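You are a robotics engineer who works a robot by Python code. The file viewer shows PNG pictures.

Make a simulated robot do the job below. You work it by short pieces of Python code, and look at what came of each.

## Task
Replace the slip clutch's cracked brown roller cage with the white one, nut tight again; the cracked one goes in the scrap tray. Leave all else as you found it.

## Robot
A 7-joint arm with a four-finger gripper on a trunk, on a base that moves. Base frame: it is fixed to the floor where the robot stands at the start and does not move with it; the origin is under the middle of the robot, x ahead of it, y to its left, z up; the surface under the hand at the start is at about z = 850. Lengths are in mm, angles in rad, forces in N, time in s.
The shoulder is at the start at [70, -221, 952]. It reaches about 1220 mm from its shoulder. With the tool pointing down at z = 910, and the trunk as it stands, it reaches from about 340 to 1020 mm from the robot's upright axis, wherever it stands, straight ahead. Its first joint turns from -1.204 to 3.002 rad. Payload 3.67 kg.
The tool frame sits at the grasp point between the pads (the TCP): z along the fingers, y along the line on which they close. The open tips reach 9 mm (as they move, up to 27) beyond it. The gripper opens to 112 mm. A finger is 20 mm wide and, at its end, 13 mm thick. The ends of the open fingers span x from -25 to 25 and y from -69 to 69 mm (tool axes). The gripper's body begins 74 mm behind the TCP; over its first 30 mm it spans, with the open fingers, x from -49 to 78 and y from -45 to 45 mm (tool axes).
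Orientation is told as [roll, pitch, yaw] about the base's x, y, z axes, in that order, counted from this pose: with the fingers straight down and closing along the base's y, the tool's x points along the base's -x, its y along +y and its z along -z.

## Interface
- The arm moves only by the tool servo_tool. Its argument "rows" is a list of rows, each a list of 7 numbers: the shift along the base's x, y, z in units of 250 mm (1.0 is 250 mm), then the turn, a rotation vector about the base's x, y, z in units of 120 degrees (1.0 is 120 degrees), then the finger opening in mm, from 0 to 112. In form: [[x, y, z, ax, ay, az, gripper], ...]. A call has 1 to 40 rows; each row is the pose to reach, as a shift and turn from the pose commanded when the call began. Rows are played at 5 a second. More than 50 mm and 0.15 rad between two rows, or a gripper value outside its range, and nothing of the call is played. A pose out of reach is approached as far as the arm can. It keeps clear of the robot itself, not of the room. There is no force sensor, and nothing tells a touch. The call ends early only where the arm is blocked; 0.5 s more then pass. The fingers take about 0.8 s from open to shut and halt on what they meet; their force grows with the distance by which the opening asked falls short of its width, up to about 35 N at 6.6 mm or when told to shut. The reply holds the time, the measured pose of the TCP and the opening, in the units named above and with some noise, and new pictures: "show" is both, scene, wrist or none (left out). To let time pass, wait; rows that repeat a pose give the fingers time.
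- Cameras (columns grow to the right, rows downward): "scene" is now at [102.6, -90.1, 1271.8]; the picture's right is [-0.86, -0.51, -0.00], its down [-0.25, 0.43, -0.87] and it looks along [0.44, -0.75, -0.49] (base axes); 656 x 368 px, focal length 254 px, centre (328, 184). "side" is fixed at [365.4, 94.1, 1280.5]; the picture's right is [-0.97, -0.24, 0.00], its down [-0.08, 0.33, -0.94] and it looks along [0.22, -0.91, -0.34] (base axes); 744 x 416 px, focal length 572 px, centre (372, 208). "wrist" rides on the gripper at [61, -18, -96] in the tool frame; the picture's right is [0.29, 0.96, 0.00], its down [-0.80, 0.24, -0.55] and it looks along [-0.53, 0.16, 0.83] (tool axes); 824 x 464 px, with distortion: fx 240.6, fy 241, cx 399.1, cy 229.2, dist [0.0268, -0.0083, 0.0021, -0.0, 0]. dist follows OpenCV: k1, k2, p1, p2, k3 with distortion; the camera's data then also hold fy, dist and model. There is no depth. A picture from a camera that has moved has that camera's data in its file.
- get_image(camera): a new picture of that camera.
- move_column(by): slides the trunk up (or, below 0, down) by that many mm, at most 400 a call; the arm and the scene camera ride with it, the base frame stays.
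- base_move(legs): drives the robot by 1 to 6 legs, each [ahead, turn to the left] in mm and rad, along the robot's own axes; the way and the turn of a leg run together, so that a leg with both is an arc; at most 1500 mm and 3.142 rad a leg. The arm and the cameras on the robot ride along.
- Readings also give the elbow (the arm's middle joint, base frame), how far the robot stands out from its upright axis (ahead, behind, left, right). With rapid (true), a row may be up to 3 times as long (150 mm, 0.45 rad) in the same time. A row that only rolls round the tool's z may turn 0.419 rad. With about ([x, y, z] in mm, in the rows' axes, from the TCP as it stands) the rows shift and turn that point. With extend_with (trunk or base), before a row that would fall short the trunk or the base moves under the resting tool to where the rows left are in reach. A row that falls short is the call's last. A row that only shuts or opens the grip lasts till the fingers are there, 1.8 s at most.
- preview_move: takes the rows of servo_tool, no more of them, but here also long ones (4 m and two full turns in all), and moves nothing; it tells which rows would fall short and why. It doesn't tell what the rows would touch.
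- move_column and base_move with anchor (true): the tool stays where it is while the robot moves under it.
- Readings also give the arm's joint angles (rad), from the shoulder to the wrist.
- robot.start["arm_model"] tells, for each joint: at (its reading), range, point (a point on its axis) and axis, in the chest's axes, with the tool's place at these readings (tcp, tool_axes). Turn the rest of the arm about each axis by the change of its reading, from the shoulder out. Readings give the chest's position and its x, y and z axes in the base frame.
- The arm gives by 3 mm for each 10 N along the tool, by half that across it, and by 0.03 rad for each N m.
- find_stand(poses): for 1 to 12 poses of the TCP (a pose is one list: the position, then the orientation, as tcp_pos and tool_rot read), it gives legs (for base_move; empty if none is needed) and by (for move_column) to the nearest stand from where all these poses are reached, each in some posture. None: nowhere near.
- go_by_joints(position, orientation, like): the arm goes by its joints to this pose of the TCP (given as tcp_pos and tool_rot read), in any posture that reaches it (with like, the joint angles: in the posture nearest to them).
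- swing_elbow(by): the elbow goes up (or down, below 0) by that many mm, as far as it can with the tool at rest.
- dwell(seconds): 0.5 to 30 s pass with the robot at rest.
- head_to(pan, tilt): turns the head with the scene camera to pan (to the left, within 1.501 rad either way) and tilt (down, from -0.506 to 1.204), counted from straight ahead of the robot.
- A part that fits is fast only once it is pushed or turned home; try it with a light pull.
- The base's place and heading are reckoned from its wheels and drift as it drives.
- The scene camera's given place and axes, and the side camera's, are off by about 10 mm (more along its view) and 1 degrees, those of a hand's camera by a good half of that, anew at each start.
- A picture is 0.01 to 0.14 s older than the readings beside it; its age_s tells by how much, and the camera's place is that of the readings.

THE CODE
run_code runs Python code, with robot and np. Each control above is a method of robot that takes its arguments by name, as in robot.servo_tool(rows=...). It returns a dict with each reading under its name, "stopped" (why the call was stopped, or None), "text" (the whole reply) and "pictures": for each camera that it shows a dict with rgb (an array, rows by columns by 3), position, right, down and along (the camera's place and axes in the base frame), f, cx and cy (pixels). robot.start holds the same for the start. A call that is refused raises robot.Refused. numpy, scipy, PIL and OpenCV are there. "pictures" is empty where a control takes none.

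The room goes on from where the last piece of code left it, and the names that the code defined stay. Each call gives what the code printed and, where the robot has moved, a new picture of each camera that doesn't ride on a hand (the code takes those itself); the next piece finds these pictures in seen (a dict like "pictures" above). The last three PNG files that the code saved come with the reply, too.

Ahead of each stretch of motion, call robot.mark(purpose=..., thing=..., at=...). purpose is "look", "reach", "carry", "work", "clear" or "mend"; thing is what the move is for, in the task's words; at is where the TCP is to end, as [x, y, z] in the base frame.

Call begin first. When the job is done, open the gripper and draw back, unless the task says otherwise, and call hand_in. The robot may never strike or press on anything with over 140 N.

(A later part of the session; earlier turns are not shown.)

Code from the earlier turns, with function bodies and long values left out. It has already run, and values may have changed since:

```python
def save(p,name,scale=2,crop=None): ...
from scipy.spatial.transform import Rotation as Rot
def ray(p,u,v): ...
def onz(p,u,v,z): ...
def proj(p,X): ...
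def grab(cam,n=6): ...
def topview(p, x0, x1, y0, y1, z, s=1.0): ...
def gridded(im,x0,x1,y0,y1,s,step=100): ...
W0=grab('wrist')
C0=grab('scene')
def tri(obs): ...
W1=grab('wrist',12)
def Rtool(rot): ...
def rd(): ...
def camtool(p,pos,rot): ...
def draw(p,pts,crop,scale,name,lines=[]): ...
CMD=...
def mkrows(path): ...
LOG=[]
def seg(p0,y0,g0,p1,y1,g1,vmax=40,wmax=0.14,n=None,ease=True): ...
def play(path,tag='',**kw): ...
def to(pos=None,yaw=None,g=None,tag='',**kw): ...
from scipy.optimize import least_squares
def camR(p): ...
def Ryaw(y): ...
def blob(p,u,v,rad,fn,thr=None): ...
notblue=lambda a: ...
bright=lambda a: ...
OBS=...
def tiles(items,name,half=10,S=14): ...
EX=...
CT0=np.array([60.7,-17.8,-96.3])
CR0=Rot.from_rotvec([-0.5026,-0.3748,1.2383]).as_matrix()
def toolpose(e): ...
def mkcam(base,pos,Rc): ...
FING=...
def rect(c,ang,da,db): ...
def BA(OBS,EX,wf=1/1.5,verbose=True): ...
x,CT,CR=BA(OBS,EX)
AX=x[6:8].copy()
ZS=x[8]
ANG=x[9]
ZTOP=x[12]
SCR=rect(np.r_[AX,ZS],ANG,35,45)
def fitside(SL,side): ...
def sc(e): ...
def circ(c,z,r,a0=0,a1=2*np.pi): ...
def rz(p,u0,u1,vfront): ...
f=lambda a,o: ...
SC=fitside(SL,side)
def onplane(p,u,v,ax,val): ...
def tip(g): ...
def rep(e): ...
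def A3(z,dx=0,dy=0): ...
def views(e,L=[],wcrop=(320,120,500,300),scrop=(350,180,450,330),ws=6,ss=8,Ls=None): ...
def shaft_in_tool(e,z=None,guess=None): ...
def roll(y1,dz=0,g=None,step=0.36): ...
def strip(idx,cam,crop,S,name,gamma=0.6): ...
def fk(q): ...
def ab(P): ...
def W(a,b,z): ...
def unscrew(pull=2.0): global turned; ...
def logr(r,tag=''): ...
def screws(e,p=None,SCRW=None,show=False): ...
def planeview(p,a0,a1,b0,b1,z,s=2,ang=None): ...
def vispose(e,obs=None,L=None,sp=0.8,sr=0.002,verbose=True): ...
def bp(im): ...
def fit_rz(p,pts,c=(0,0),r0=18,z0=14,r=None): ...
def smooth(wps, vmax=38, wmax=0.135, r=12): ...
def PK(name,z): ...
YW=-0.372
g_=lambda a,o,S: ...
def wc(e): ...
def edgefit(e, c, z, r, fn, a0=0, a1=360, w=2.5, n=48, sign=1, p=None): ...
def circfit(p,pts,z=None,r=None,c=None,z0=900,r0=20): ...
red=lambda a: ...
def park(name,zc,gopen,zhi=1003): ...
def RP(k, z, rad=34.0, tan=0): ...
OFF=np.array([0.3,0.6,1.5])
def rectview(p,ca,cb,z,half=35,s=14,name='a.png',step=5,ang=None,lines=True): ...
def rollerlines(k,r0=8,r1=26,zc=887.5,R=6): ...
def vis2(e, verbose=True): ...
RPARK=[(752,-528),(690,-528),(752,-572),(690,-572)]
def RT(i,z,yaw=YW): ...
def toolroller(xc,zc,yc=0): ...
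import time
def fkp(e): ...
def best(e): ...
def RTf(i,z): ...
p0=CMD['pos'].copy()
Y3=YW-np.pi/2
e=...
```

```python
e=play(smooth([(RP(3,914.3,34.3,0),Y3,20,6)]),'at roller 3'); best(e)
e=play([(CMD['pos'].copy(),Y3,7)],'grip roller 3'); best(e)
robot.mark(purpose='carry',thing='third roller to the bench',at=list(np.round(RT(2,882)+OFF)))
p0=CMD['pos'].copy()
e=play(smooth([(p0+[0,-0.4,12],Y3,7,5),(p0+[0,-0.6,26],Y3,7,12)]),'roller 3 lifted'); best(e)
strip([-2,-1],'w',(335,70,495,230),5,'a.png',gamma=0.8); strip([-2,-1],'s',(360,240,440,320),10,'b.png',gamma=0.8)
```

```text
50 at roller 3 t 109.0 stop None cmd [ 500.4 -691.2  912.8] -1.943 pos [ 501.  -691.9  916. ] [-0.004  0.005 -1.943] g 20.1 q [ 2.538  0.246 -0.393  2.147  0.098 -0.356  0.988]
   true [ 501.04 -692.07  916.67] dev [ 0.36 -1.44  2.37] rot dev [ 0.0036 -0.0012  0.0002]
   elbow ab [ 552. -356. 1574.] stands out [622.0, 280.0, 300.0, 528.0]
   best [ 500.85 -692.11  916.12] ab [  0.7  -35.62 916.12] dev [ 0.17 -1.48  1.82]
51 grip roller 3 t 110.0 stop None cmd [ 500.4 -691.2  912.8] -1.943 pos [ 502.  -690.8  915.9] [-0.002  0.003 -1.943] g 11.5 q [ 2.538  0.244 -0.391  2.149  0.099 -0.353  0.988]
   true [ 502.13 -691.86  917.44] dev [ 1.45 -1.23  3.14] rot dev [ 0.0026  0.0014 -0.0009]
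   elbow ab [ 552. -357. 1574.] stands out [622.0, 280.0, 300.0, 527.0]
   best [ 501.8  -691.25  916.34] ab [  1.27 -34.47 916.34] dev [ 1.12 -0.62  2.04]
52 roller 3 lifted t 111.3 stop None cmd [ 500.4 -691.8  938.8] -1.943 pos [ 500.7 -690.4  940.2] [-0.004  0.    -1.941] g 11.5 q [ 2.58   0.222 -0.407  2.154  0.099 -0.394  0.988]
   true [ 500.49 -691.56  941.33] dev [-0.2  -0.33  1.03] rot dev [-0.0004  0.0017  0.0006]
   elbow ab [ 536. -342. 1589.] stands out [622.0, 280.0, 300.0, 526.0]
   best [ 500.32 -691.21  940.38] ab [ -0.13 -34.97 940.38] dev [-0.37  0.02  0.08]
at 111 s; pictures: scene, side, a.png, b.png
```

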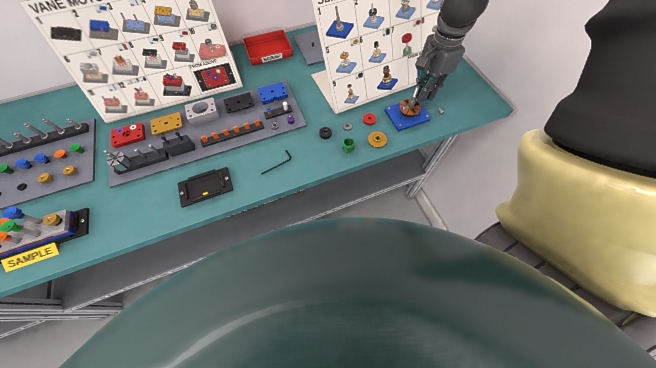

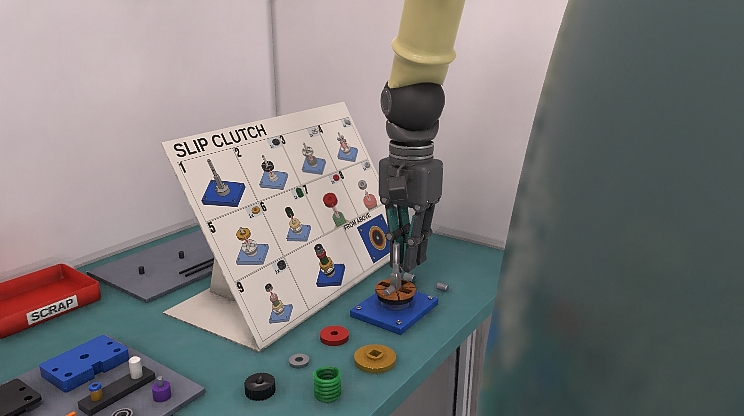

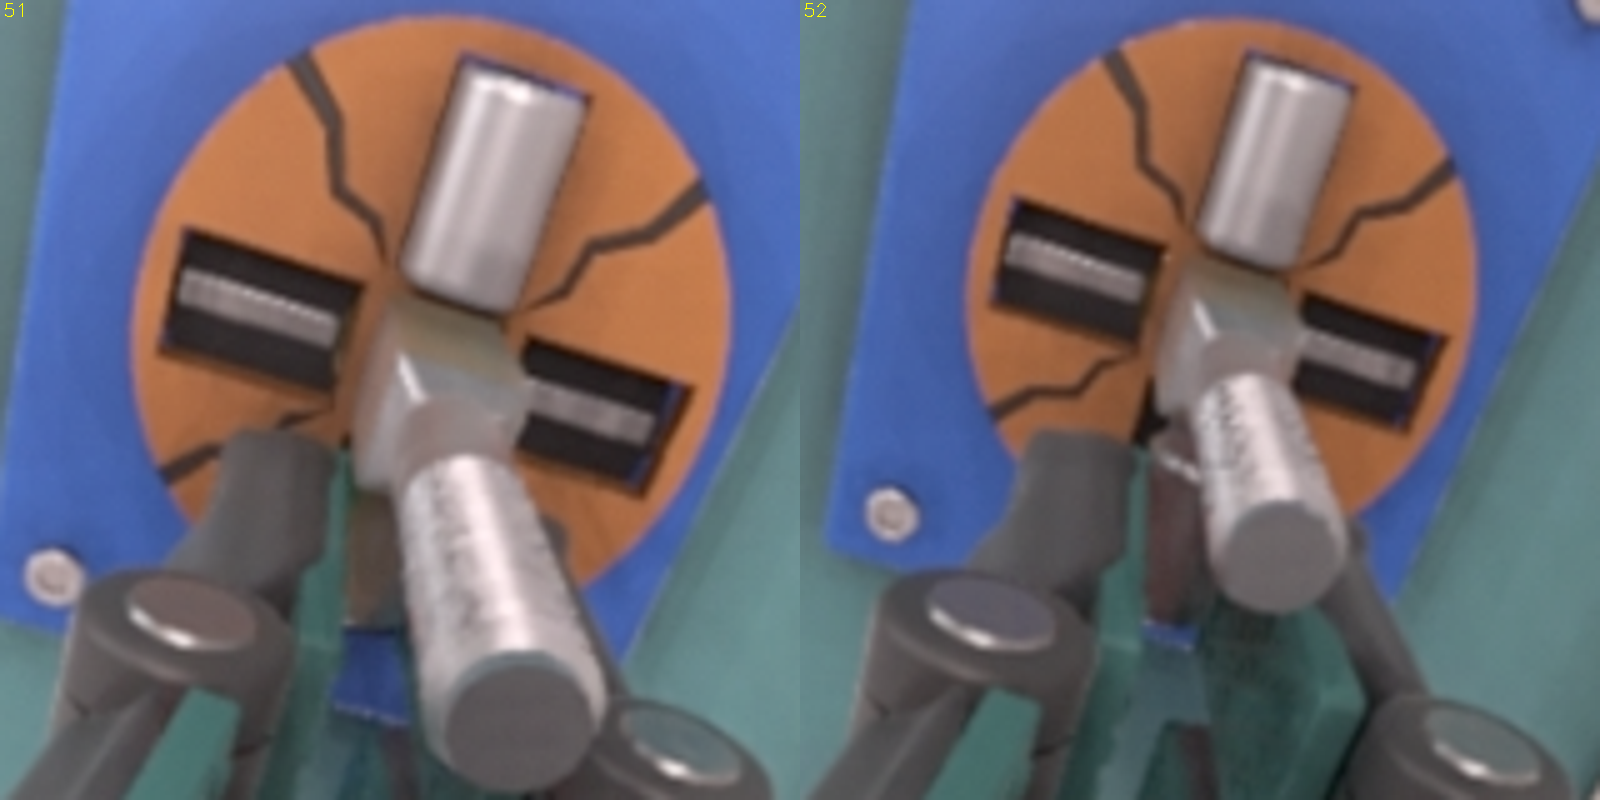

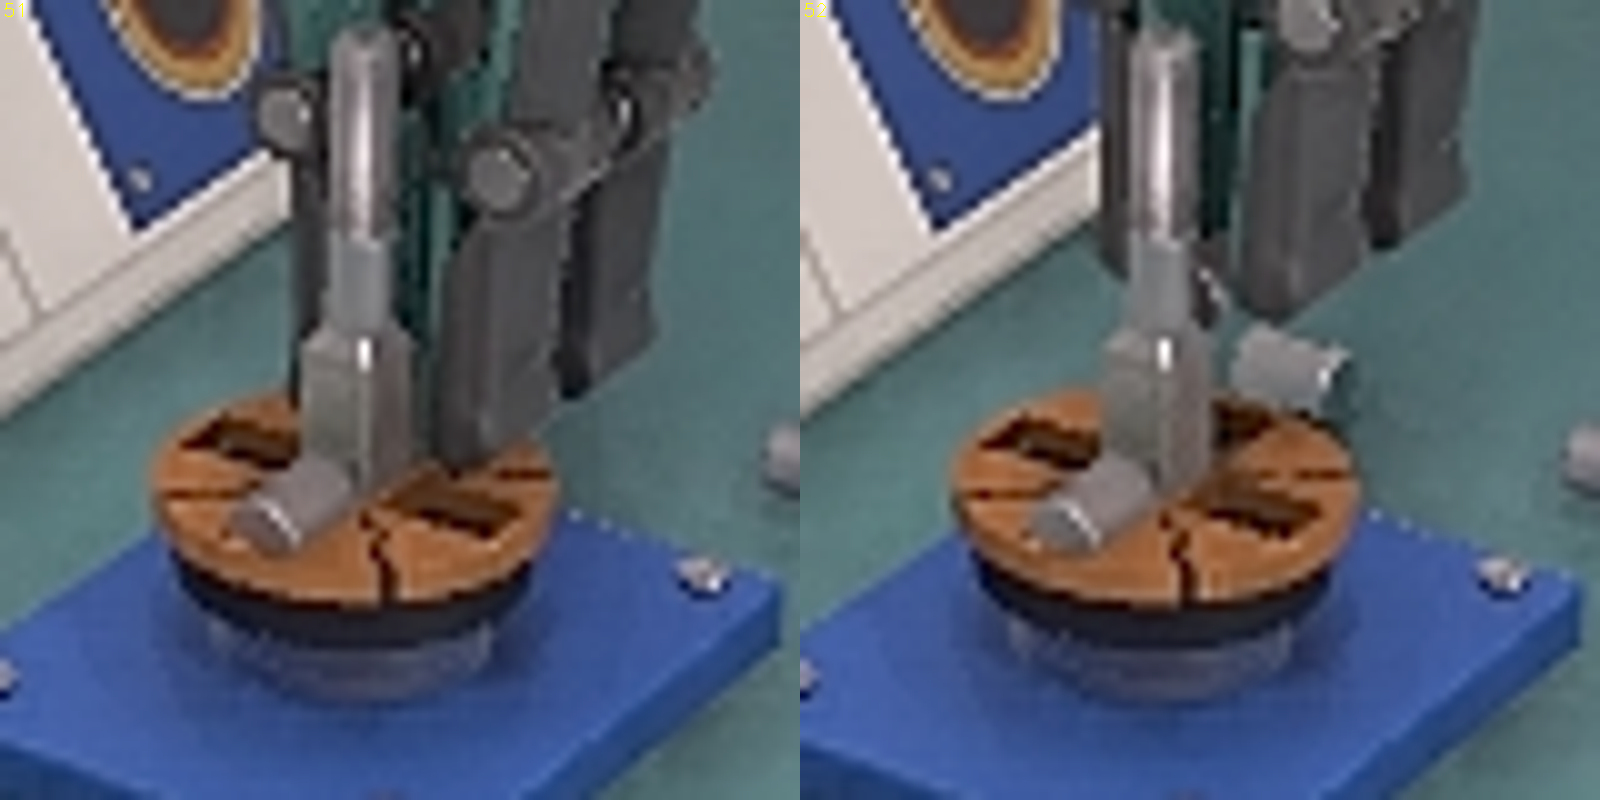

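```python
e=play(smooth([(W(720,-478,940)-OFF,Y3,7,18),(W(760,-560,922)-OFF,YW-0.2,7,30),(RT(2,903),YW,7,18),(RT(2,889),YW,7,14),(RT(2,881.2),YW,7,4)]),'roller 3 down'); best(e)
robot.mark(purpose='clear',thing='third roller',at=list(np.round(RT(2,905)+OFF)))
p0=CMD['pos'].copy()
e=play([(p0+[0,0,0.4],YW,11),(p0+[0,0,0.4],YW,15),(p0+[0,0,0.4],YW,20)],'release roller 3'); best(e)
strip([-2,-1],'w',(375,140,455,220),7,'a.png',gamma=0.7)
```

```text
53 roller 3 down t 114.7 stop None cmd [ 507.8 -812.8  879.7] -0.372 pos [ 509.7 -811.7  881.5] [ 0.003  0.003 -0.374] g 11.5 q [ 2.527  0.63  -0.272  1.888 -0.637 -0.545 -0.079]
   true [ 509.8  -813.43  881.66] dev [ 1.68 -1.28  0.46] rot dev [ 0.006   0.0001 -0.002 ]
   elbow ab [ 502. -531. 1498.] stands out [666.0, 280.0, 300.0, 639.0]
   best [ 509.62 -812.7   882.06] ab [  52.68 -144.79  882.06] dev [ 1.5  -0.55  0.86]
54 release roller 3 t 116.1 stop None cmd [ 507.8 -812.8  880.1] -0.372 pos [ 508.7 -812.2  879.8] [ 0.002 -0.004 -0.372] g 20.1 q [ 2.527  0.628 -0.278  1.895 -0.639 -0.531 -0.075]
   true [ 508.74 -813.63  881.64] dev [ 0.63 -1.48  0.04] rot dev [ 0.0019 -0.0055 -0.0005]
   elbow ab [ 499. -526. 1501.] stands out [664.0, 280.0, 300.0, 638.0]
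   best [ 508.21 -812.72  880.84] ab [  51.38 -145.32  880.84] dev [ 0.09 -0.57 -0.76]
at 116 s; pictures: scene, side, a.png
```

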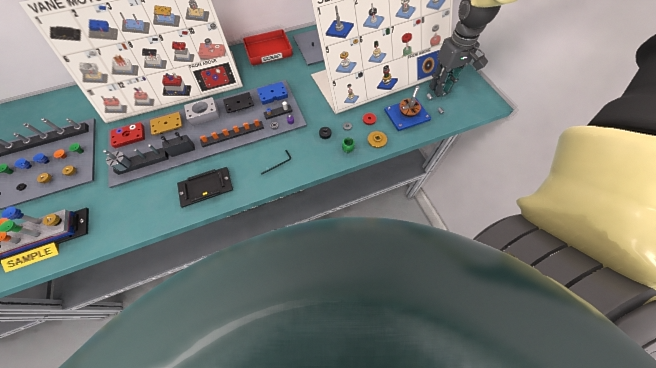

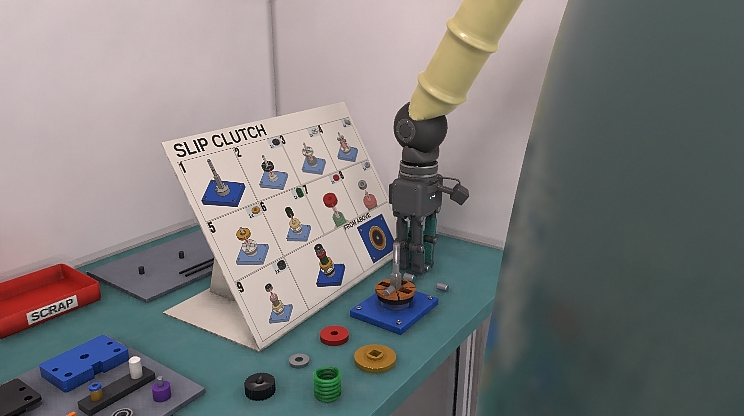

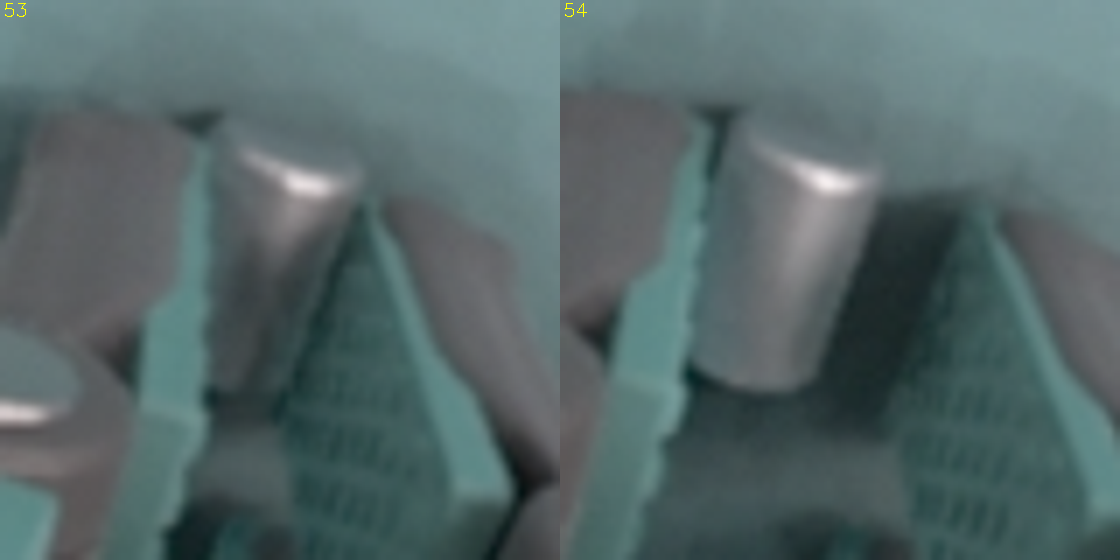

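```python
def relook():
    e2=dict(LOG[-1]); e2.pop('vp',None); e2['w']=robot.get_image(camera='wrist')['pictures']['wrist']; e2['s']=robot.get_image(camera='side')['pictures']['side']; LOG.append(e2); return e2
relook(); time.sleep(1.0); relook()
strip([-3,-2,-1],'w',(375,140,455,220),7,'a.png',gamma=0.7)
```

```text
at 116 s; pictures: a.png
```

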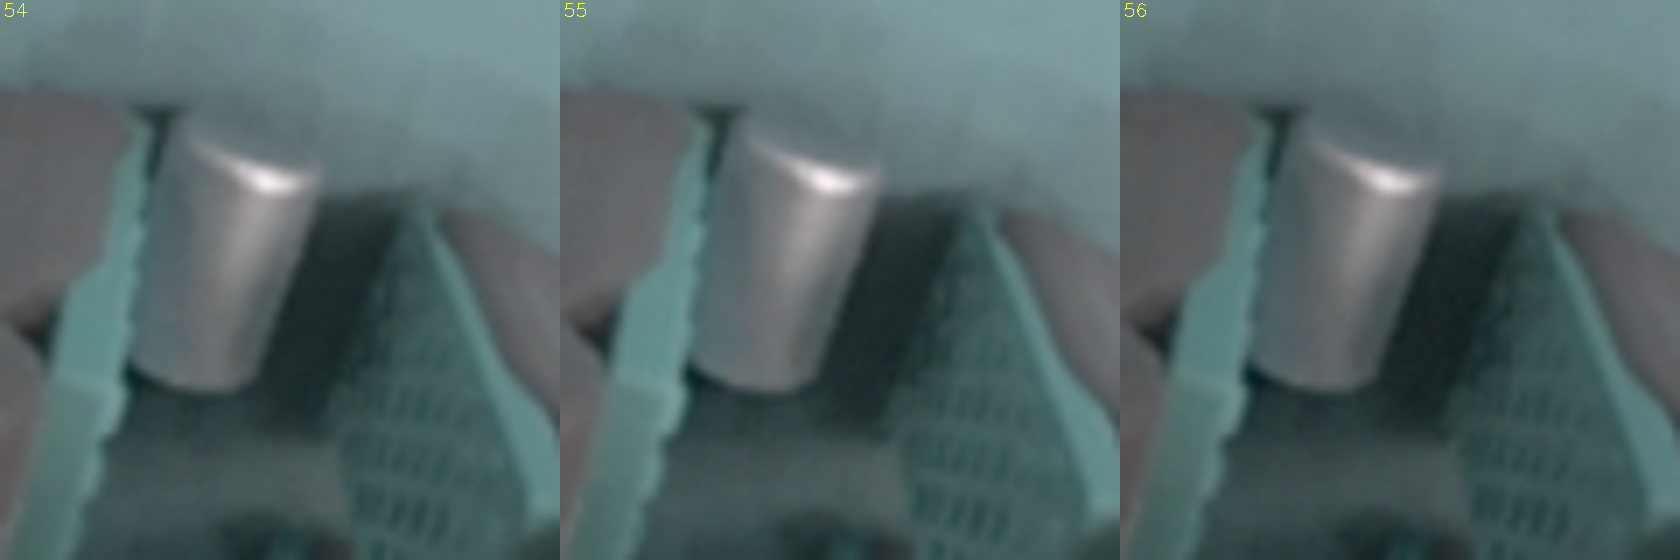

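```python
robot.mark(purpose='reach',thing='fourth roller',at=list(np.round(RP(1,915)+OFF)))
e=play([(RT(2,884),YW,25)]+[w for w in (lambda:(CMD.update(_=0),smooth([(RT(2,900),YW,25,12),(W(750,-520,975)-OFF,YW-0.6,23,30),(W(728,-440,998)-OFF,YW-1.2,20,32),(RP(1,992,37),Y3,20,25),(RP(1,928,35),Y3,20,20)]))[1])()],'over roller 1'); vis2(e); best(e)
views(e,[circ(AX,886.7,30)]+rollerlines(1),wcrop=(335,130,495,290),ws=6,Ls=[],scrop=(340,220,480,340),ss=8)
```

```text
57 over roller 1 t 120.3 stop None cmd [ 525.6 -626.7  926.5] -1.943 pos [ 525.3 -625.6  927. ] [ 0.005  0.002 -1.94 ] g 21.3 q [ 2.56   0.148 -0.309  2.224  0.166 -0.321  1.042]
   true [ 525.38 -627.13  927.5 ] dev [-0.49 -1.06 -0.5 ] rot dev [-0.0022 -0.0068  0.0001]
   elbow ab [ 547. -306. 1590.] stands out [616.0, 280.0, 300.0, 455.0]
   vis [0] [ 525.92 -626.06  927.05] dev [ 0.05  0.   -0.95] rot [-0.0006 -0.0043  0.0008] cost 0.4
   best [ 525.37 -626.57  927.04] ab [ -0.28  34.35 927.04] dev [-0.5  -0.5  -0.96]
at 120 s; pictures: scene, side, a.png, b.png
```

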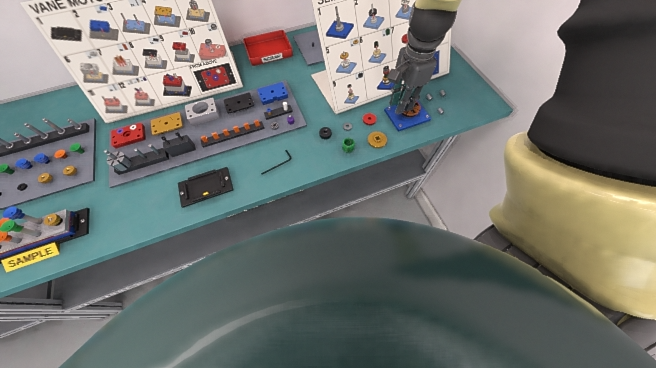

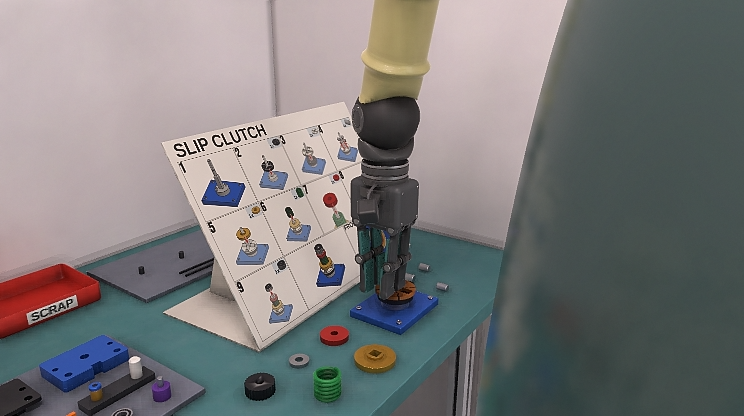

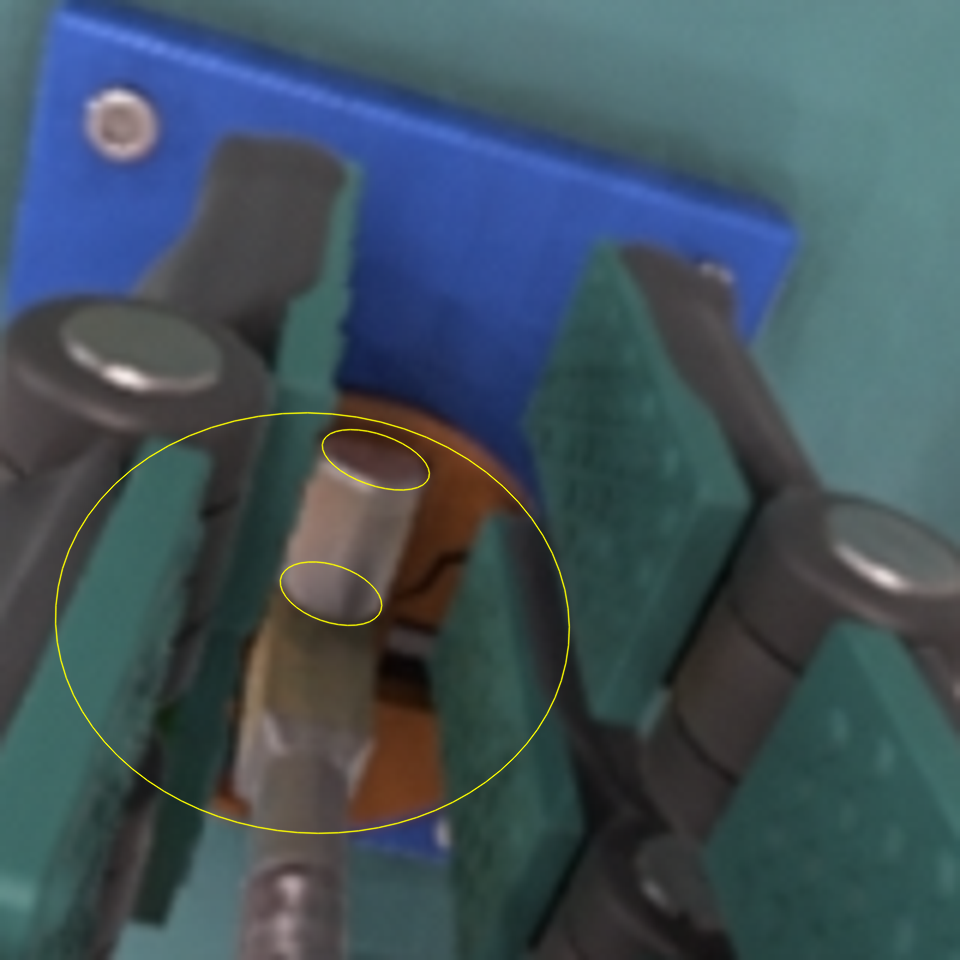

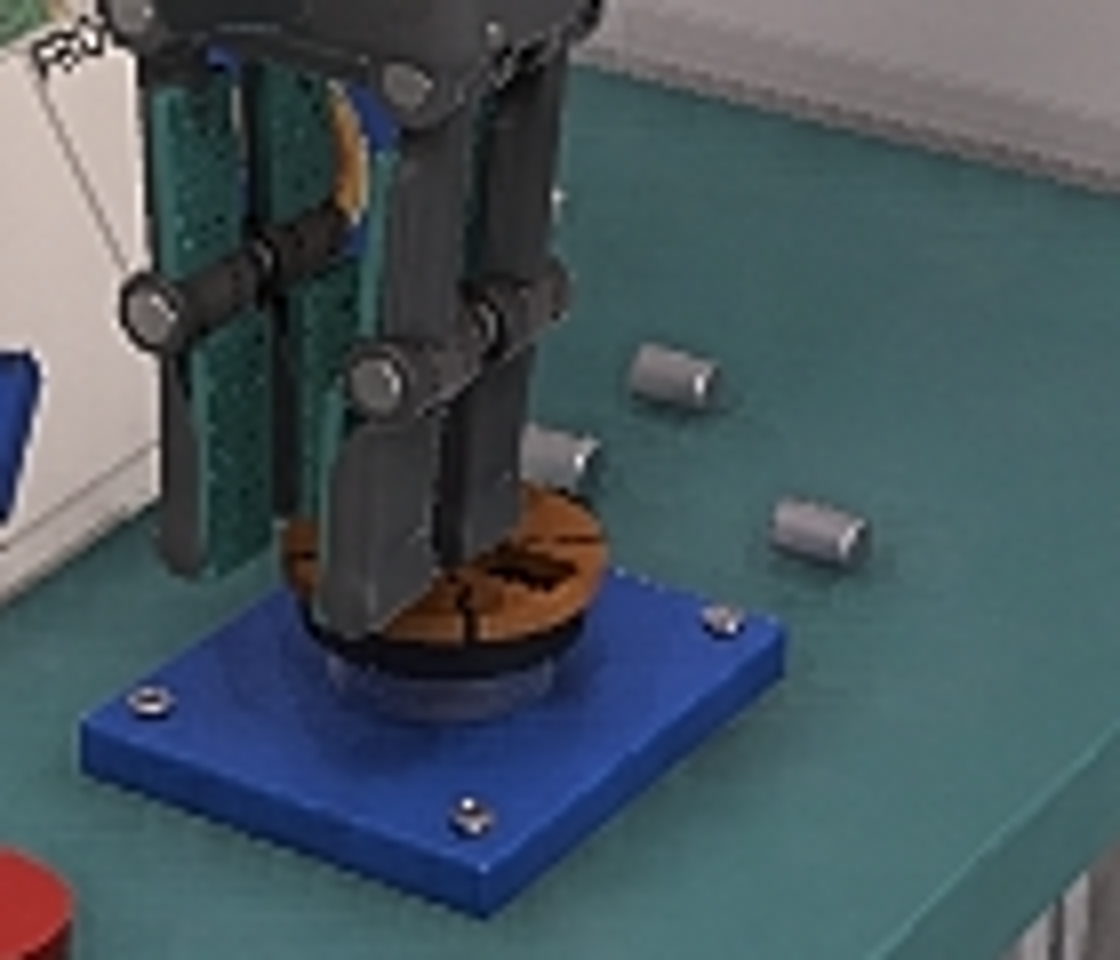

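```python
e=play(smooth([(RP(1,914.3,34.7,0),Y3,21,6)]),'at roller 1'); best(e)
e=play([(CMD['pos'].copy(),Y3,7)],'grip roller 1'); best(e)
robot.mark(purpose='carry',thing='fourth roller to the bench',at=list(np.round(RTf(3,882)+OFF)))
p0=CMD['pos'].copy()
e=play(smooth([(p0+[0,-0.2,12],Y3,7,5),(p0+[0,-0.2,26],Y3,7,12)]),'roller 1 lifted'); best(e)
strip([-2,-1],'s',(355,240,440,320),10,'b.png',gamma=0.8)
```

```text
58 at roller 1 t 121.1 stop None cmd [ 525.5 -626.9  912.8] -1.943 pos [ 525.8 -626.1  916.3] [ 0.005  0.    -1.94 ] g 21.3 q [ 2.538  0.155 -0.304  2.222  0.168 -0.3    1.04 ]
   true [ 525.87 -626.5   915.96] dev [ 0.12 -0.16  1.66] rot dev [-0.0029 -0.0056  0.0003]
   elbow ab [ 561. -308. 1585.] stands out [616.0, 280.0, 300.0, 456.0]
   best [ 525.65 -626.57  915.87] ab [ -0.02  34.45 915.87] dev [-0.11 -0.23  1.57]
59 grip roller 1 t 122.2 stop None cmd [ 525.5 -626.9  912.8] -1.943 pos [ 526.2 -626.2  915.8] [-0.001  0.    -1.941] g 11.5 q [ 2.534  0.155 -0.305  2.218  0.168 -0.307  1.04 ]
   true [ 525.93 -627.12  916.05] dev [ 0.17 -0.78  1.75] rot dev [-0.0009 -0.0013  0.003 ]
   elbow ab [ 558. -306. 1584.] stands out [618.0, 280.0, 300.0, 456.0]
   best [ 525.69 -627.    915.34] ab [  0.18  34.06 915.34] dev [-0.07 -0.66  1.04]
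60 roller 1 lifted t 123.5 stop None cmd [ 525.5 -627.1  938.8] -1.943 pos [ 526.4 -627.3  940.2] [-0.001  0.    -1.943] g 11.5 q [ 2.587  0.141 -0.312  2.22   0.136 -0.354  1.072]
   true [ 526.87 -628.5   941.01] dev [ 1.11 -1.96  0.71] rot dev [-0.0018 -0.0005  0.0016]
   elbow ab [ 540. -299. 1599.] stands out [619.0, 280.0, 300.0, 456.0]
   best [ 526.71 -628.03  940.89] ab [  1.5   33.47 940.89] dev [ 0.95 -1.49  0.59]
at 124 s; pictures: scene, side, b.png
```

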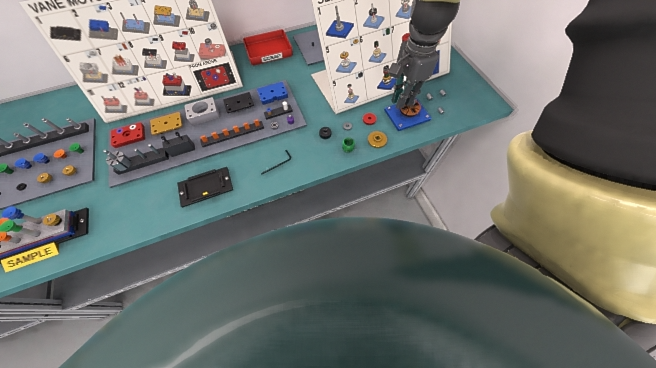

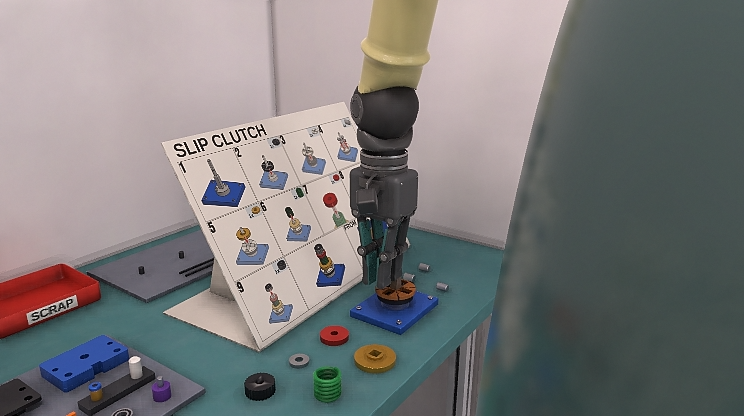

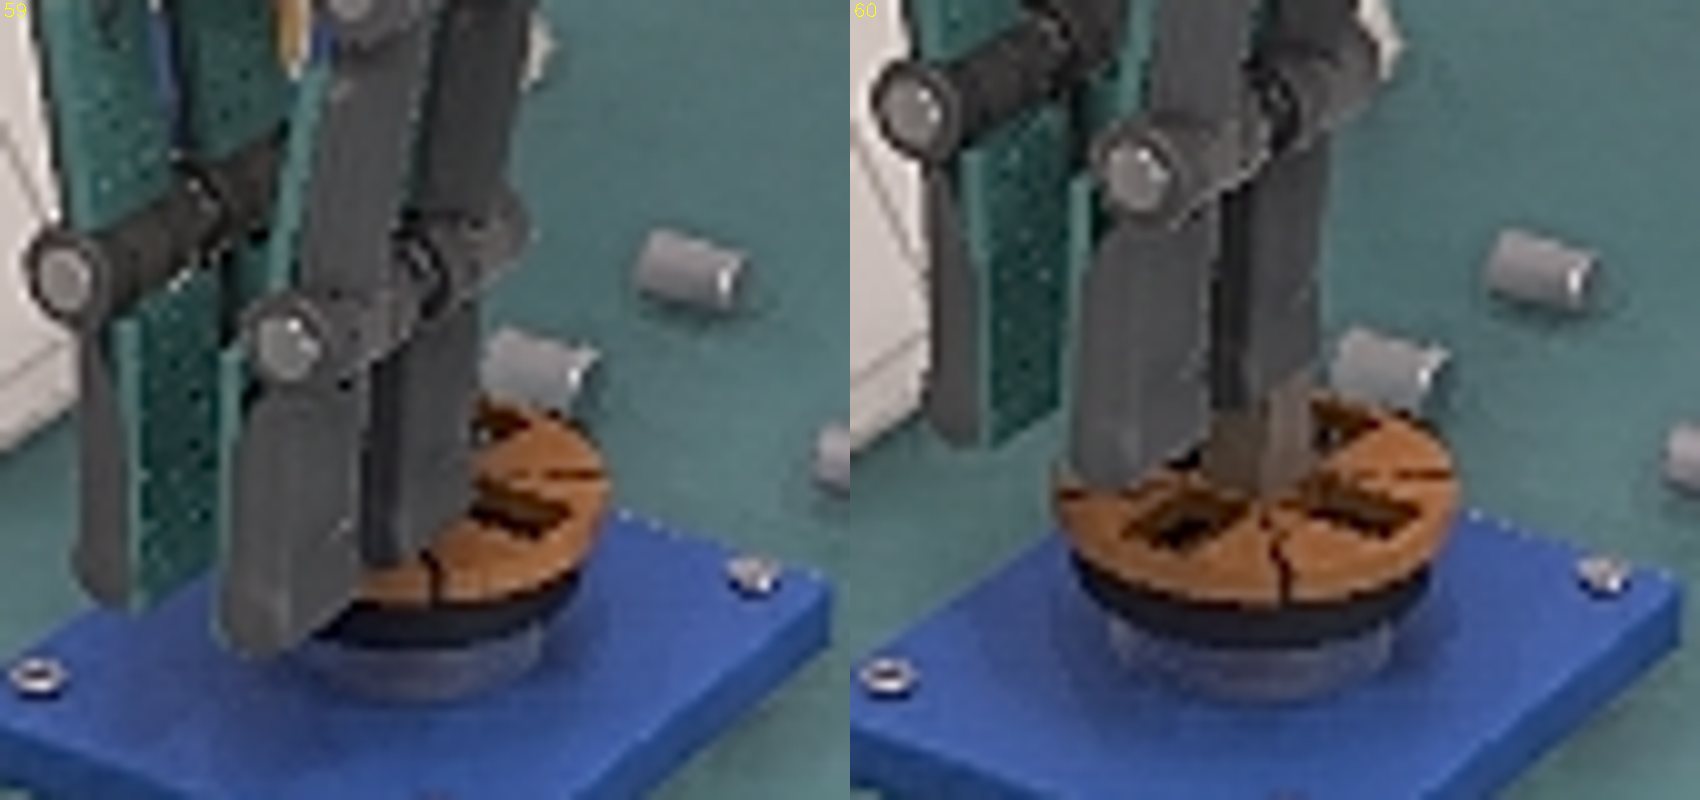

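```python
e=play(smooth([(W(712,-372,941)-OFF,Y3,7,18),(W(670,-385,941)-OFF,Y3+0.45,7,25),(W(655,-432,938)-OFF,Y3+0.9,7,28),(W(668,-555,915)-OFF,YW,7,30),(RTf(3,900),YW,7,18),(RTf(3,888),YW,7,12),(RTf(3,881.0),YW,7,4)]),'roller 1 down'); best(e)
robot.mark(purpose='clear',thing='fourth roller',at=list(np.round(RTf(3,905)+OFF)))
p0=CMD['pos'].copy()
e=play([(p0+[0,0,0.4],YW,11),(p0+[0,0,0.4],YW,15),(p0+[0,0,0.4],YW,20)],'release roller 1'); best(e)
time.sleep(1); relook()
strip([-3,-2,-1],'w',(355,170,455,270),5,'a.png',gamma=0.7)
```

```text
61 roller 1 down t 127.2 stop None cmd [ 419.3 -778.2  879.5] -0.372 pos [ 419.8 -777.8  880.8] [-0.003  0.    -0.373] g 11.5 q [ 2.653  0.628 -0.44   2.08  -0.726 -0.421 -0.058]
   true [ 421.08 -777.91  881.6 ] dev [ 1.47 -0.27  0.6 ] rot dev [-0.0021  0.0002 -0.0035]
   elbow ab [ 452. -533. 1531.] stands out [568.0, 280.0, 300.0, 644.0]
   best [ 420.51 -778.12  881.54] ab [ -42.9  -144.94  881.54] dev [ 0.9  -0.49  0.54]
62 release roller 1 t 128.4 stop None cmd [ 419.3 -778.2  879.9] -0.372 pos [ 421.1 -778.8  880.6] [-0.002 -0.002 -0.373] g 20.3 q [ 2.653  0.63  -0.44   2.08  -0.726 -0.419 -0.059]
   true [ 421.19 -778.32  880.32] dev [ 1.57 -0.68 -1.08] rot dev [-0.0014 -0.0018 -0.0016]
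   elbow ab [ 454. -532. 1528.] stands out [568.0, 280.0, 300.0, 645.0]
   best [ 421.03 -778.57  880.85] ab [ -42.25 -145.18  880.85] dev [ 1.42 -0.94 -0.55]
at 128 s; pictures: scene, side, a.png
```

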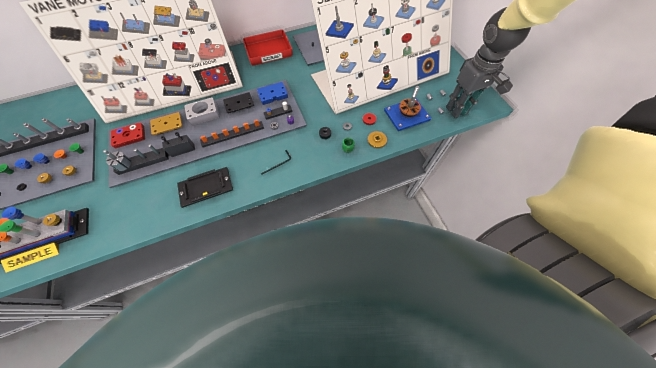

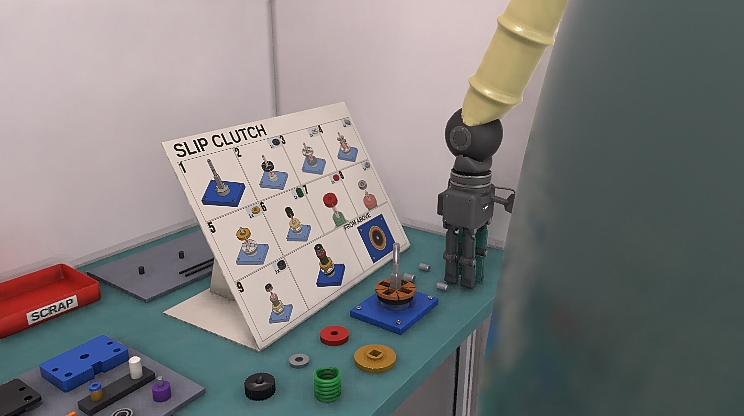

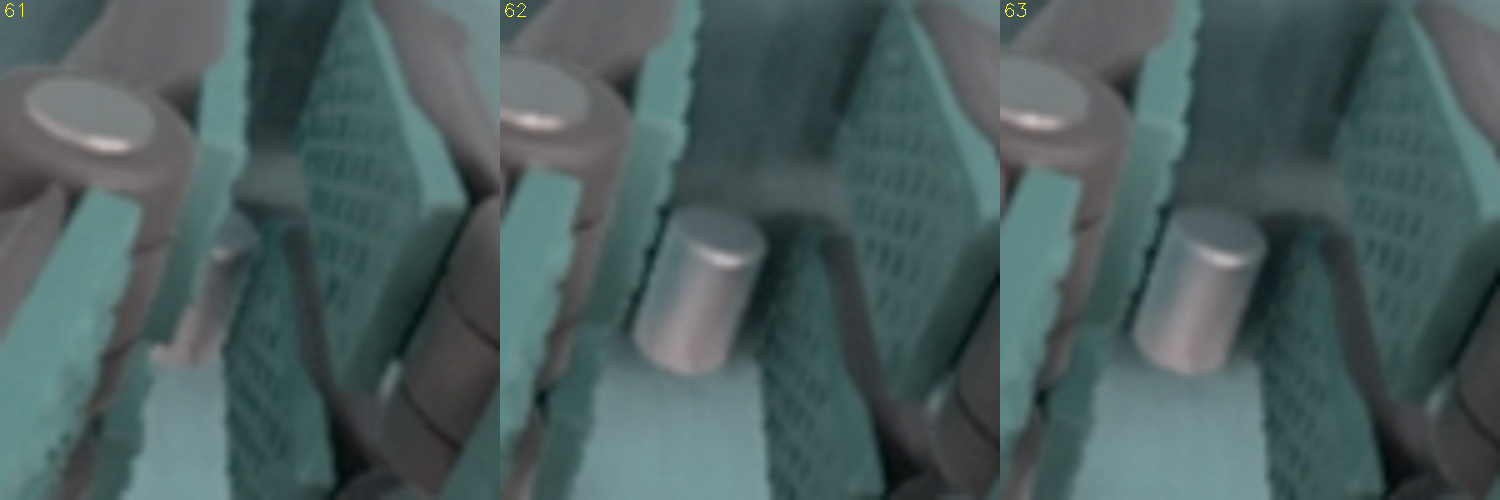

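```python
def meanpose(e):
    T0,R_=toolpose(e); T=(T0+e['pos']+fkp(e))/3
    Rm=Rot.from_matrix([R_,Rtool(e['rot'])]).mean().as_matrix()
    return T,Rm
def screws(e,p=None,SCRW=None,show=False):
    if p is None:
        T,R=meanpose(e); p=mkcam(e['w'],T+R@CT,R@CR)
    out={}
    for k,X in enumerate(SCR if SCRW is None else SCRW):
        uv=proj(p,X); d=(X-p['position'])@p['along']
        if d<50 or not(14<uv[0]<810 and 14<uv[1]<450): continue
        try: c,r_=blob(e['w'],uv[0],uv[1],6.2*240/d+0.5,notblue)
        except Exception as ex: continue
        rr=r_*d/240
        t=np.linspace(0,2*np.pi,24,endpoint=False); q=c+np.stack([np.cos(t),np.sin(t)],1)*(r_*1.25+1.5)
        if q.min()<0 or q[:,1].max()>463: continue
        col=e['w']['rgb'][np.round(q[:,1]).astype(int),np.round(q[:,0]).astype(int)].astype(float)
        ok=np.mean(col[:,2]>col[:,1]*1.25)>0.93 and 3.2<rr<5.2 and np.linalg.norm(c-uv)<7
        if show: print('   screw',k,np.round(c-uv,2),round(rr,2),ok)
        if ok: out[k]=tuple(c)
    return out
OB={}
for i,e_ in enumerate(LOG):
    if i in (0,42,55,56,63): continue
    o=screws(e_)
    if o: OB[i]=o
for i in (1,2,3,4,5,6,7): OB.setdefault(i,{})[4]=OBS[i][4]
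def crp(o,S,x,y): return (o[0]+(x+.5)/S-.5,o[1]+(y+.5)/S-.5)
OB.setdefault(35,{})[4]=crp((335,70),8,788,868)
OB.setdefault(49,{})[4]=crp((335,70),6,601,763)
OB.setdefault(25,{})[4]=crp((335,120),7,468,927)
OB.setdefault(20,{})[4]=crp((335,120),7,459,760)
OB.setdefault(16,{})[4]=crp((345,130),8,461,716)
OB.setdefault(51,{})[4]=crp((335,70),5,520,722)
OB.setdefault(52,{})[4]=crp((335,70),5,1278-800,558)
OB.setdefault(38,{})[4]=crp((335,70),5,1279-800,564)
print({i:list(o) for i,o in OB.items()})
def BA2(OB,EX):
    views=sorted(set(OB)|{i for k in EX for i in EX[k]}); keys=list(EX); MP=[meanpose(LOG[i]) for i in views]
    x0=np.r_[np.zeros(6),AX,ZS,ANG,35,45,ZTOP,0,0,np.concatenate([tri([(wc(LOG[i]),*uv) for i,uv in EX[k].items()])[0] for k in keys]),np.zeros(6*len(views))]
    n0=15
    def res(x,out=False):
        ct=CT0+x[:3]; cR=Rot.from_rotvec(x[3:6]).as_matrix()@CR0
        L=rect(x[6:9],*x[9:12])+[np.r_[x[6:8]+x[13:15],x[12]]]
        E=x[n0:n0+3*len(keys)].reshape(-1,3); D=x[n0+3*len(keys):].reshape(-1,6)
        r=[x[:3]/4,x[3:6]/0.01,x[13:15]/0.3]; rep={}
        for j,i in enumerate(views):
            T,R=MP[j]; T=T+D[j,:3]; R=Rot.from_rotvec(D[j,3:]).as_matrix()@R
            p=mkcam(LOG[i]['w'],T+R@ct,R@cR); r+= [D[j,:3]/0.5,D[j,3:]/0.0015]
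            for k,uv in OB.get(i,{}).items(): d=proj(p,L[k])-uv; r.append(d/0.3); rep[i,k]=d
            for m,k in enumerate(keys):
                if i in EX[k]: d=proj(p,E[m])-EX[k][i]; r.append(d/0.5); rep[i,k]=d
        p=mkcam(LOG[0]['w'],ct,cR)
        for m,(X,uv) in enumerate(FING): d=proj(p,X)-uv; r.append(d/1.0); rep['f',m]=d
        return (rep,ct,cR,E,D) if out else np.concatenate(r)
    s=least_squares(res,x0,x_scale='jac',loss='soft_l1',f_scale=1.5); rep,ct,cR,E,D=res(s.x,True)
    sd=np.sqrt(np.diag(np.linalg.inv(s.jac.T@s.jac)))
    print('cost',s.cost,len(s.fun)); print(np.round(s.x[:n0],4)); print('sd',np.round(sd[:n0],4)); print({k:np.round(v,1).tolist() for k,v in rep.items() if np.abs(v).max()>0.5}); print(dict(zip(keys,np.round(E,1)))); print('D rms',np.round(D.std(0),4))
    return s.x,ct,cR,dict(zip(views,D)),dict(zip(keys,E))
x2,CT2,CR2,DD,EE=BA2(OB,EX)
```

```text
{1: [0, 1, 2, 3, 4], 2: [0, 1, 2, 4], 3: [1, 2, 3, 4], 4: [2, 3, 4], 5: [1, 2, 3, 4], 6: [0, 1, 4], 7: [1, 2, 3, 4], 8: [2, 3], 9: [2, 3], 10: [2, 3], 11: [2, 3], 14: [0, 3], 15: [0, 3], 16: [0, 3, 4], 17: [0, 2, 3], 18: [1], 19: [1], 20: [0, 3, 4], 21: [0, 3], 22: [0, 3], 23: [0, 1], 24: [0, 1], 25: [0, 3, 4], 26: [0, 3], 27: [0, 2, 3], 28: [0], 29: [0], 30: [0, 3], 31: [0, 3], 32: [0, 3], 33: [0], 34: [0], 35: [0, 2, 3, 4], 36: [0, 2, 3], 37: [0, 2, 3], 38: [0, 2, 3, 4], 39: [2, 3], 40: [2, 3], 41: [2, 3], 43: [3], 44: [3], 45: [3], 46: [3], 49: [0, 1, 4], 50: [1], 51: [1, 4], 52: [0, 1, 3, 4], 53: [2, 3], 54: [2, 3], 57: [0], 58: [0], 59: [0], 60: [0], 61: [3], 62: [3]}
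cost 39.117169961773634 620
[   2.0171   -1.9646   -1.6805   -0.0004   -0.005     0.0013  513.2927 -658.7977  862.6668   -0.3708   34.9961   44.9252  959.0024   -0.0265    0.0878]
sd [0.2085 0.1731 0.3254 0.0007 0.0011 0.001  0.1002 0.1    0.3529 0.0011 0.0423 0.0483 0.3901 0.0751 0.0747]
{('f', 1): [-0.2, 1.0], ('f', 4): [-0.8, -0.9], ('f', 5): [-0.8, 0.3], ('f', 6): [-0.7, 0.6], ('f', 7): [-0.5, 0.5]}
{'bl': array([ 662.9, -504.3,  855.3]), 'br': array([ 532.1, -904.4,  853.6]), 'tc': array([ 298.6, -917.1,  844.8]), 'g1': array([ 632.4, -609.3,  862.3]), 'g2': array([ 585.7, -753.4,  859.9]), 'ibl': array([ 663.7, -514.4,  860.9])}
D rms [0.3184 0.3246 0.1733 0.0003 0.0002 0.0003]
at 128 s; pictures: none, as the robot has not moved
```

```python
CT,CR=CT2,CR2; AX=x2[6:8].copy(); ZS=x2[8]; ANG=x2[9]; ZTOP=x2[12]; SCR=rect(np.r_[AX,ZS],ANG,35,45)
Aa=np.array([np.cos(ANG),np.sin(ANG),0]); Bb=np.array([-np.sin(ANG),np.cos(ANG),0]); CA,CB=ab(np.r_[AX,0])[:2]
PT=mkcam(LOG[0]['w'],CT,CR)
def vispose(e,obs=None,L=None,sp=0.5,sr=0.0015,verbose=True,extra=None,T0=None):
    Tm,Rm=meanpose(e); T0=Tm if T0 is None else T0
    obs=screws(e) if obs is None else obs
    L=SCR+[np.r_[AX,ZTOP]] if L is None else L
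    def cam(x):
        R=Rot.from_rotvec(x[3:]).as_matrix()@Rm; return mkcam(e['w'],T0+x[:3]+R@CT,R@CR),R
    def res(x):
        p,_=cam(x); return np.concatenate([x[:3]/sp,x[3:]/sr]+[(proj(p,L[k])-uv)/0.25 for k,uv in obs.items()]+([extra(p)] if extra else []))
    s=least_squares(res,np.zeros(6),x_scale=[1,1,1,.002,.002,.002]); p,R=cam(s.x)
    e['vp']=p; e['vT']=T0+s.x[:3]; e['vR']=R
    if verbose: print('   vis',list(obs),np.round(e['vT'],2),'ab',np.round(ab(e['vT'])-[CA,CB,0],2),'dev',np.round(e['vT']-e['cmd']-OFF,2),'rot',np.round(Rot.from_matrix(R@Ryaw(e['yaw']).T).as_rotvec(),4),'cost',round(s.cost,1))
    return p
for i in OB: vispose(LOG[i],OB[i],verbose=False)
def ncc(i,j,box,zs,s=5,f=lambda a:a.astype(float).sum(-1)):
    out=[]
    for z in zs:
        a=f(planeview(LOG[i]['vp'],CA+box[0],CA+box[1],CB+box[2],CB+box[3],z,s)); b=f(planeview(LOG[j]['vp'],CA+box[0],CA+box[1],CB+box[2],CB+box[3],z,s))
        out.append(np.corrcoef(a.ravel(),b.ravel())[0,1])
    return zs[int(np.argmax(out))],round(max(out),3)
zs=np.arange(882,894,.25)
for i,j in [(32,35),(32,36),(32,38),(35,49),(38,49),(32,49)]:
    print(i,j,ncc(i,j,(-21,-9,-18,-8),zs),ncc(i,j,(-19,-9,9,20),zs))
org=lambda a:a[...,0]-a[...,2]
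for i in (35,36,38,49,52):
    pts=edgefit(LOG[i],AX,887,30,org,-100,100); print(i,circfit(wc(LOG[i]),pts,r=30,z0=887),circfit(wc(LOG[i]),pts,z=889))
for i in (30,):
    pts=edgefit(LOG[i],AX,901,27,lambda a:a[...,0]-a[...,2],100,260); print('gold',circfit(wc(LOG[i]),pts,r=27,z0=901))
    print(onz(wc(LOG[i]),*crp((325,120),7,497,593),908))
```

```text
32 35 (np.float64(887.5), np.float64(0.97)) (np.float64(886.75), np.float64(0.958))
32 36 (np.float64(888.25), np.float64(0.949)) (np.float64(888.0), np.float64(0.929))
32 38 (np.float64(884.75), np.float64(0.969)) (np.float64(885.25), np.float64(0.955))
35 49 (np.float64(889.75), np.float64(0.363)) (np.float64(888.5), np.float64(0.961))
38 49 (np.float64(888.75), np.float64(0.347)) (np.float64(888.5), np.float64(0.962))
32 49 (np.float64(889.5), np.float64(0.282)) (np.float64(888.0), np.float64(0.934))
35 (array([ 513.39, -658.93]), 887.74, 30.0, 0.05) (array([ 513.11, -659.01]), 889.0, 29.74, 0.05)
36 (array([ 513.42, -658.81]), 887.83, 30.0, 0.06) (array([ 513.1 , -658.89]), 889.0, 29.72, 0.06)
38 (array([ 513.55, -659.19]), 887.4, 30.0, 0.06) (array([ 513.18, -659.27]), 889.0, 29.68, 0.06)
49 (array([ 513.41, -659.23]), 888.09, 30.0, 0.06) (array([ 513.36, -659.01]), 889.0, 29.8, 0.06)
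52 (array([ 513.53, -658.67]), 887.56, 30.0, 0.05) (array([ 513.45, -658.35]), 889.0, 29.71, 0.05)
gold (array([ 513.63, -659.27]), 901.85, 27.0, 0.05)
[ 505.35527857 -662.26258243  908.        ]
at 128 s; pictures: none, as the robot has not moved
```

```python
ZT=849.1; ZC=887.9
def recal(p):
    e_={'w':p}; T,R=toolpose(e_); return mkcam(p,T+R@CT,R@CR)
W0c=recal(W0); W1c=recal(W1)
X,res_=tri([(SC,161,143),(W1c,571,171)]); print('board TL',np.round(ab(X)),res_); BTL=X
X,res_=tri([(SC,343.5,101.5),(W1c,264,105)]); print('board TR',np.round(ab(X)),res_); BTR=X
X,res_=tri([(SC,98.3,281.7),(W0c,305.5,229)]); print('tray near right',np.round(ab(X)),res_)
X,res_=tri([(SC,61,263.7),(W0c,271,271.5)]); print('tray far right',np.round(ab(X)),res_)
for uv in [(305.5,229),(370,271),(338,304),(271,271.5)]: print(np.round(ab(onz(W0c,*uv,878))))
print('white cage',np.round(ab(onz(W1c,362,169.5,860)),1))
print('wall',np.round(ab(onz(W1c,350,211,850))),np.round(ab(onz(W1c,440,229,850))))
print('vane board',np.round(ab(onz(W0c,418,253,850))),np.round(ab(onz(W0c,363,303,850))),np.round(ab(tri([(C0,100,102.5),(W1c,572,183.5)])[0])))
```

```text
board TL [ 952. -223. 1111.] [array([-1. , -0.6]), array([-0.5, -0.9])]
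board TR [ 977. -646. 1108.] [array([-0.4,  0. ]), array([-0.4, -0.5])]
tray near right [1086. -185.  887.] [array([1.2, 0.4]), array([0.2, 1.1])]
tray far right [1219. -195.  878.] [array([-1. , -0.6]), array([-0., -1.])]
[1092. -186.  878.]
[1105.  -46.  878.]
[1226.  -46.  878.]
[1221. -194.  878.]
white cage [1126.4 -527.9  860. ]
wall [1260. -541.  850.] [1252. -271.  850.]
vane board [1032.   15.  850.] [1222.   11.  850.] [ 994.  -69. 1079.]
at 128 s; pictures: none, as the robot has not moved
```

```python
OFF=np.array([0.4,0.3,1.2])
robot.mark(purpose='reach',thing='cracked brown roller cage',at=[513,-659,907])
p0=CMD['pos'].copy()
e=play([(p0+[0,0,3],YW,25)]+smooth([(p0+[0,0,20],YW,25,12),(W(690,-530,975)-OFF,YW,45,32),(W(710,-460,1000)-OFF,YW,64,32),(A3(992),YW,72,25),(A3(922),YW,72,25),(A3(907.5),YW,72,10)]),'at cage'); vispose(e); best(e)
views(e,[circ(AX,ZC,30)],wcrop=(315,120,505,290),ws=6,Ls=[],scrop=(340,220,480,340),ss=8)
```

```text
64 at cage t 131.7 stop None cmd [ 512.9 -659.1  906.3] -0.372 pos [ 513.1 -657.7  906.4] [ 0.004  0.    -0.368] g 71.5 q [ 2.585  0.414 -0.236  2.187 -0.611 -0.365  0.117]
   true [ 512.78 -659.67  907.31] dev [-0.52 -0.87 -0.19] rot dev [ 0.0037 -0.0036  0.0025]
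   elbow ab [ 513. -432. 1565.] stands out [610.0, 280.0, 300.0, 520.0]
   vis [0, 3] [ 512.39 -659.24  906.73] ab [ -0.68  -0.74 906.73] dev [-0.9  -0.45 -0.77] rot [ 0.0035 -0.0024  0.0035] cost 0.8
   best [ 512.61 -658.78  906.49] ab [ -0.65  -0.23 906.49] dev [-0.69  0.02 -1.01]
at 132 s; pictures: scene, side, a.png, b.png
```

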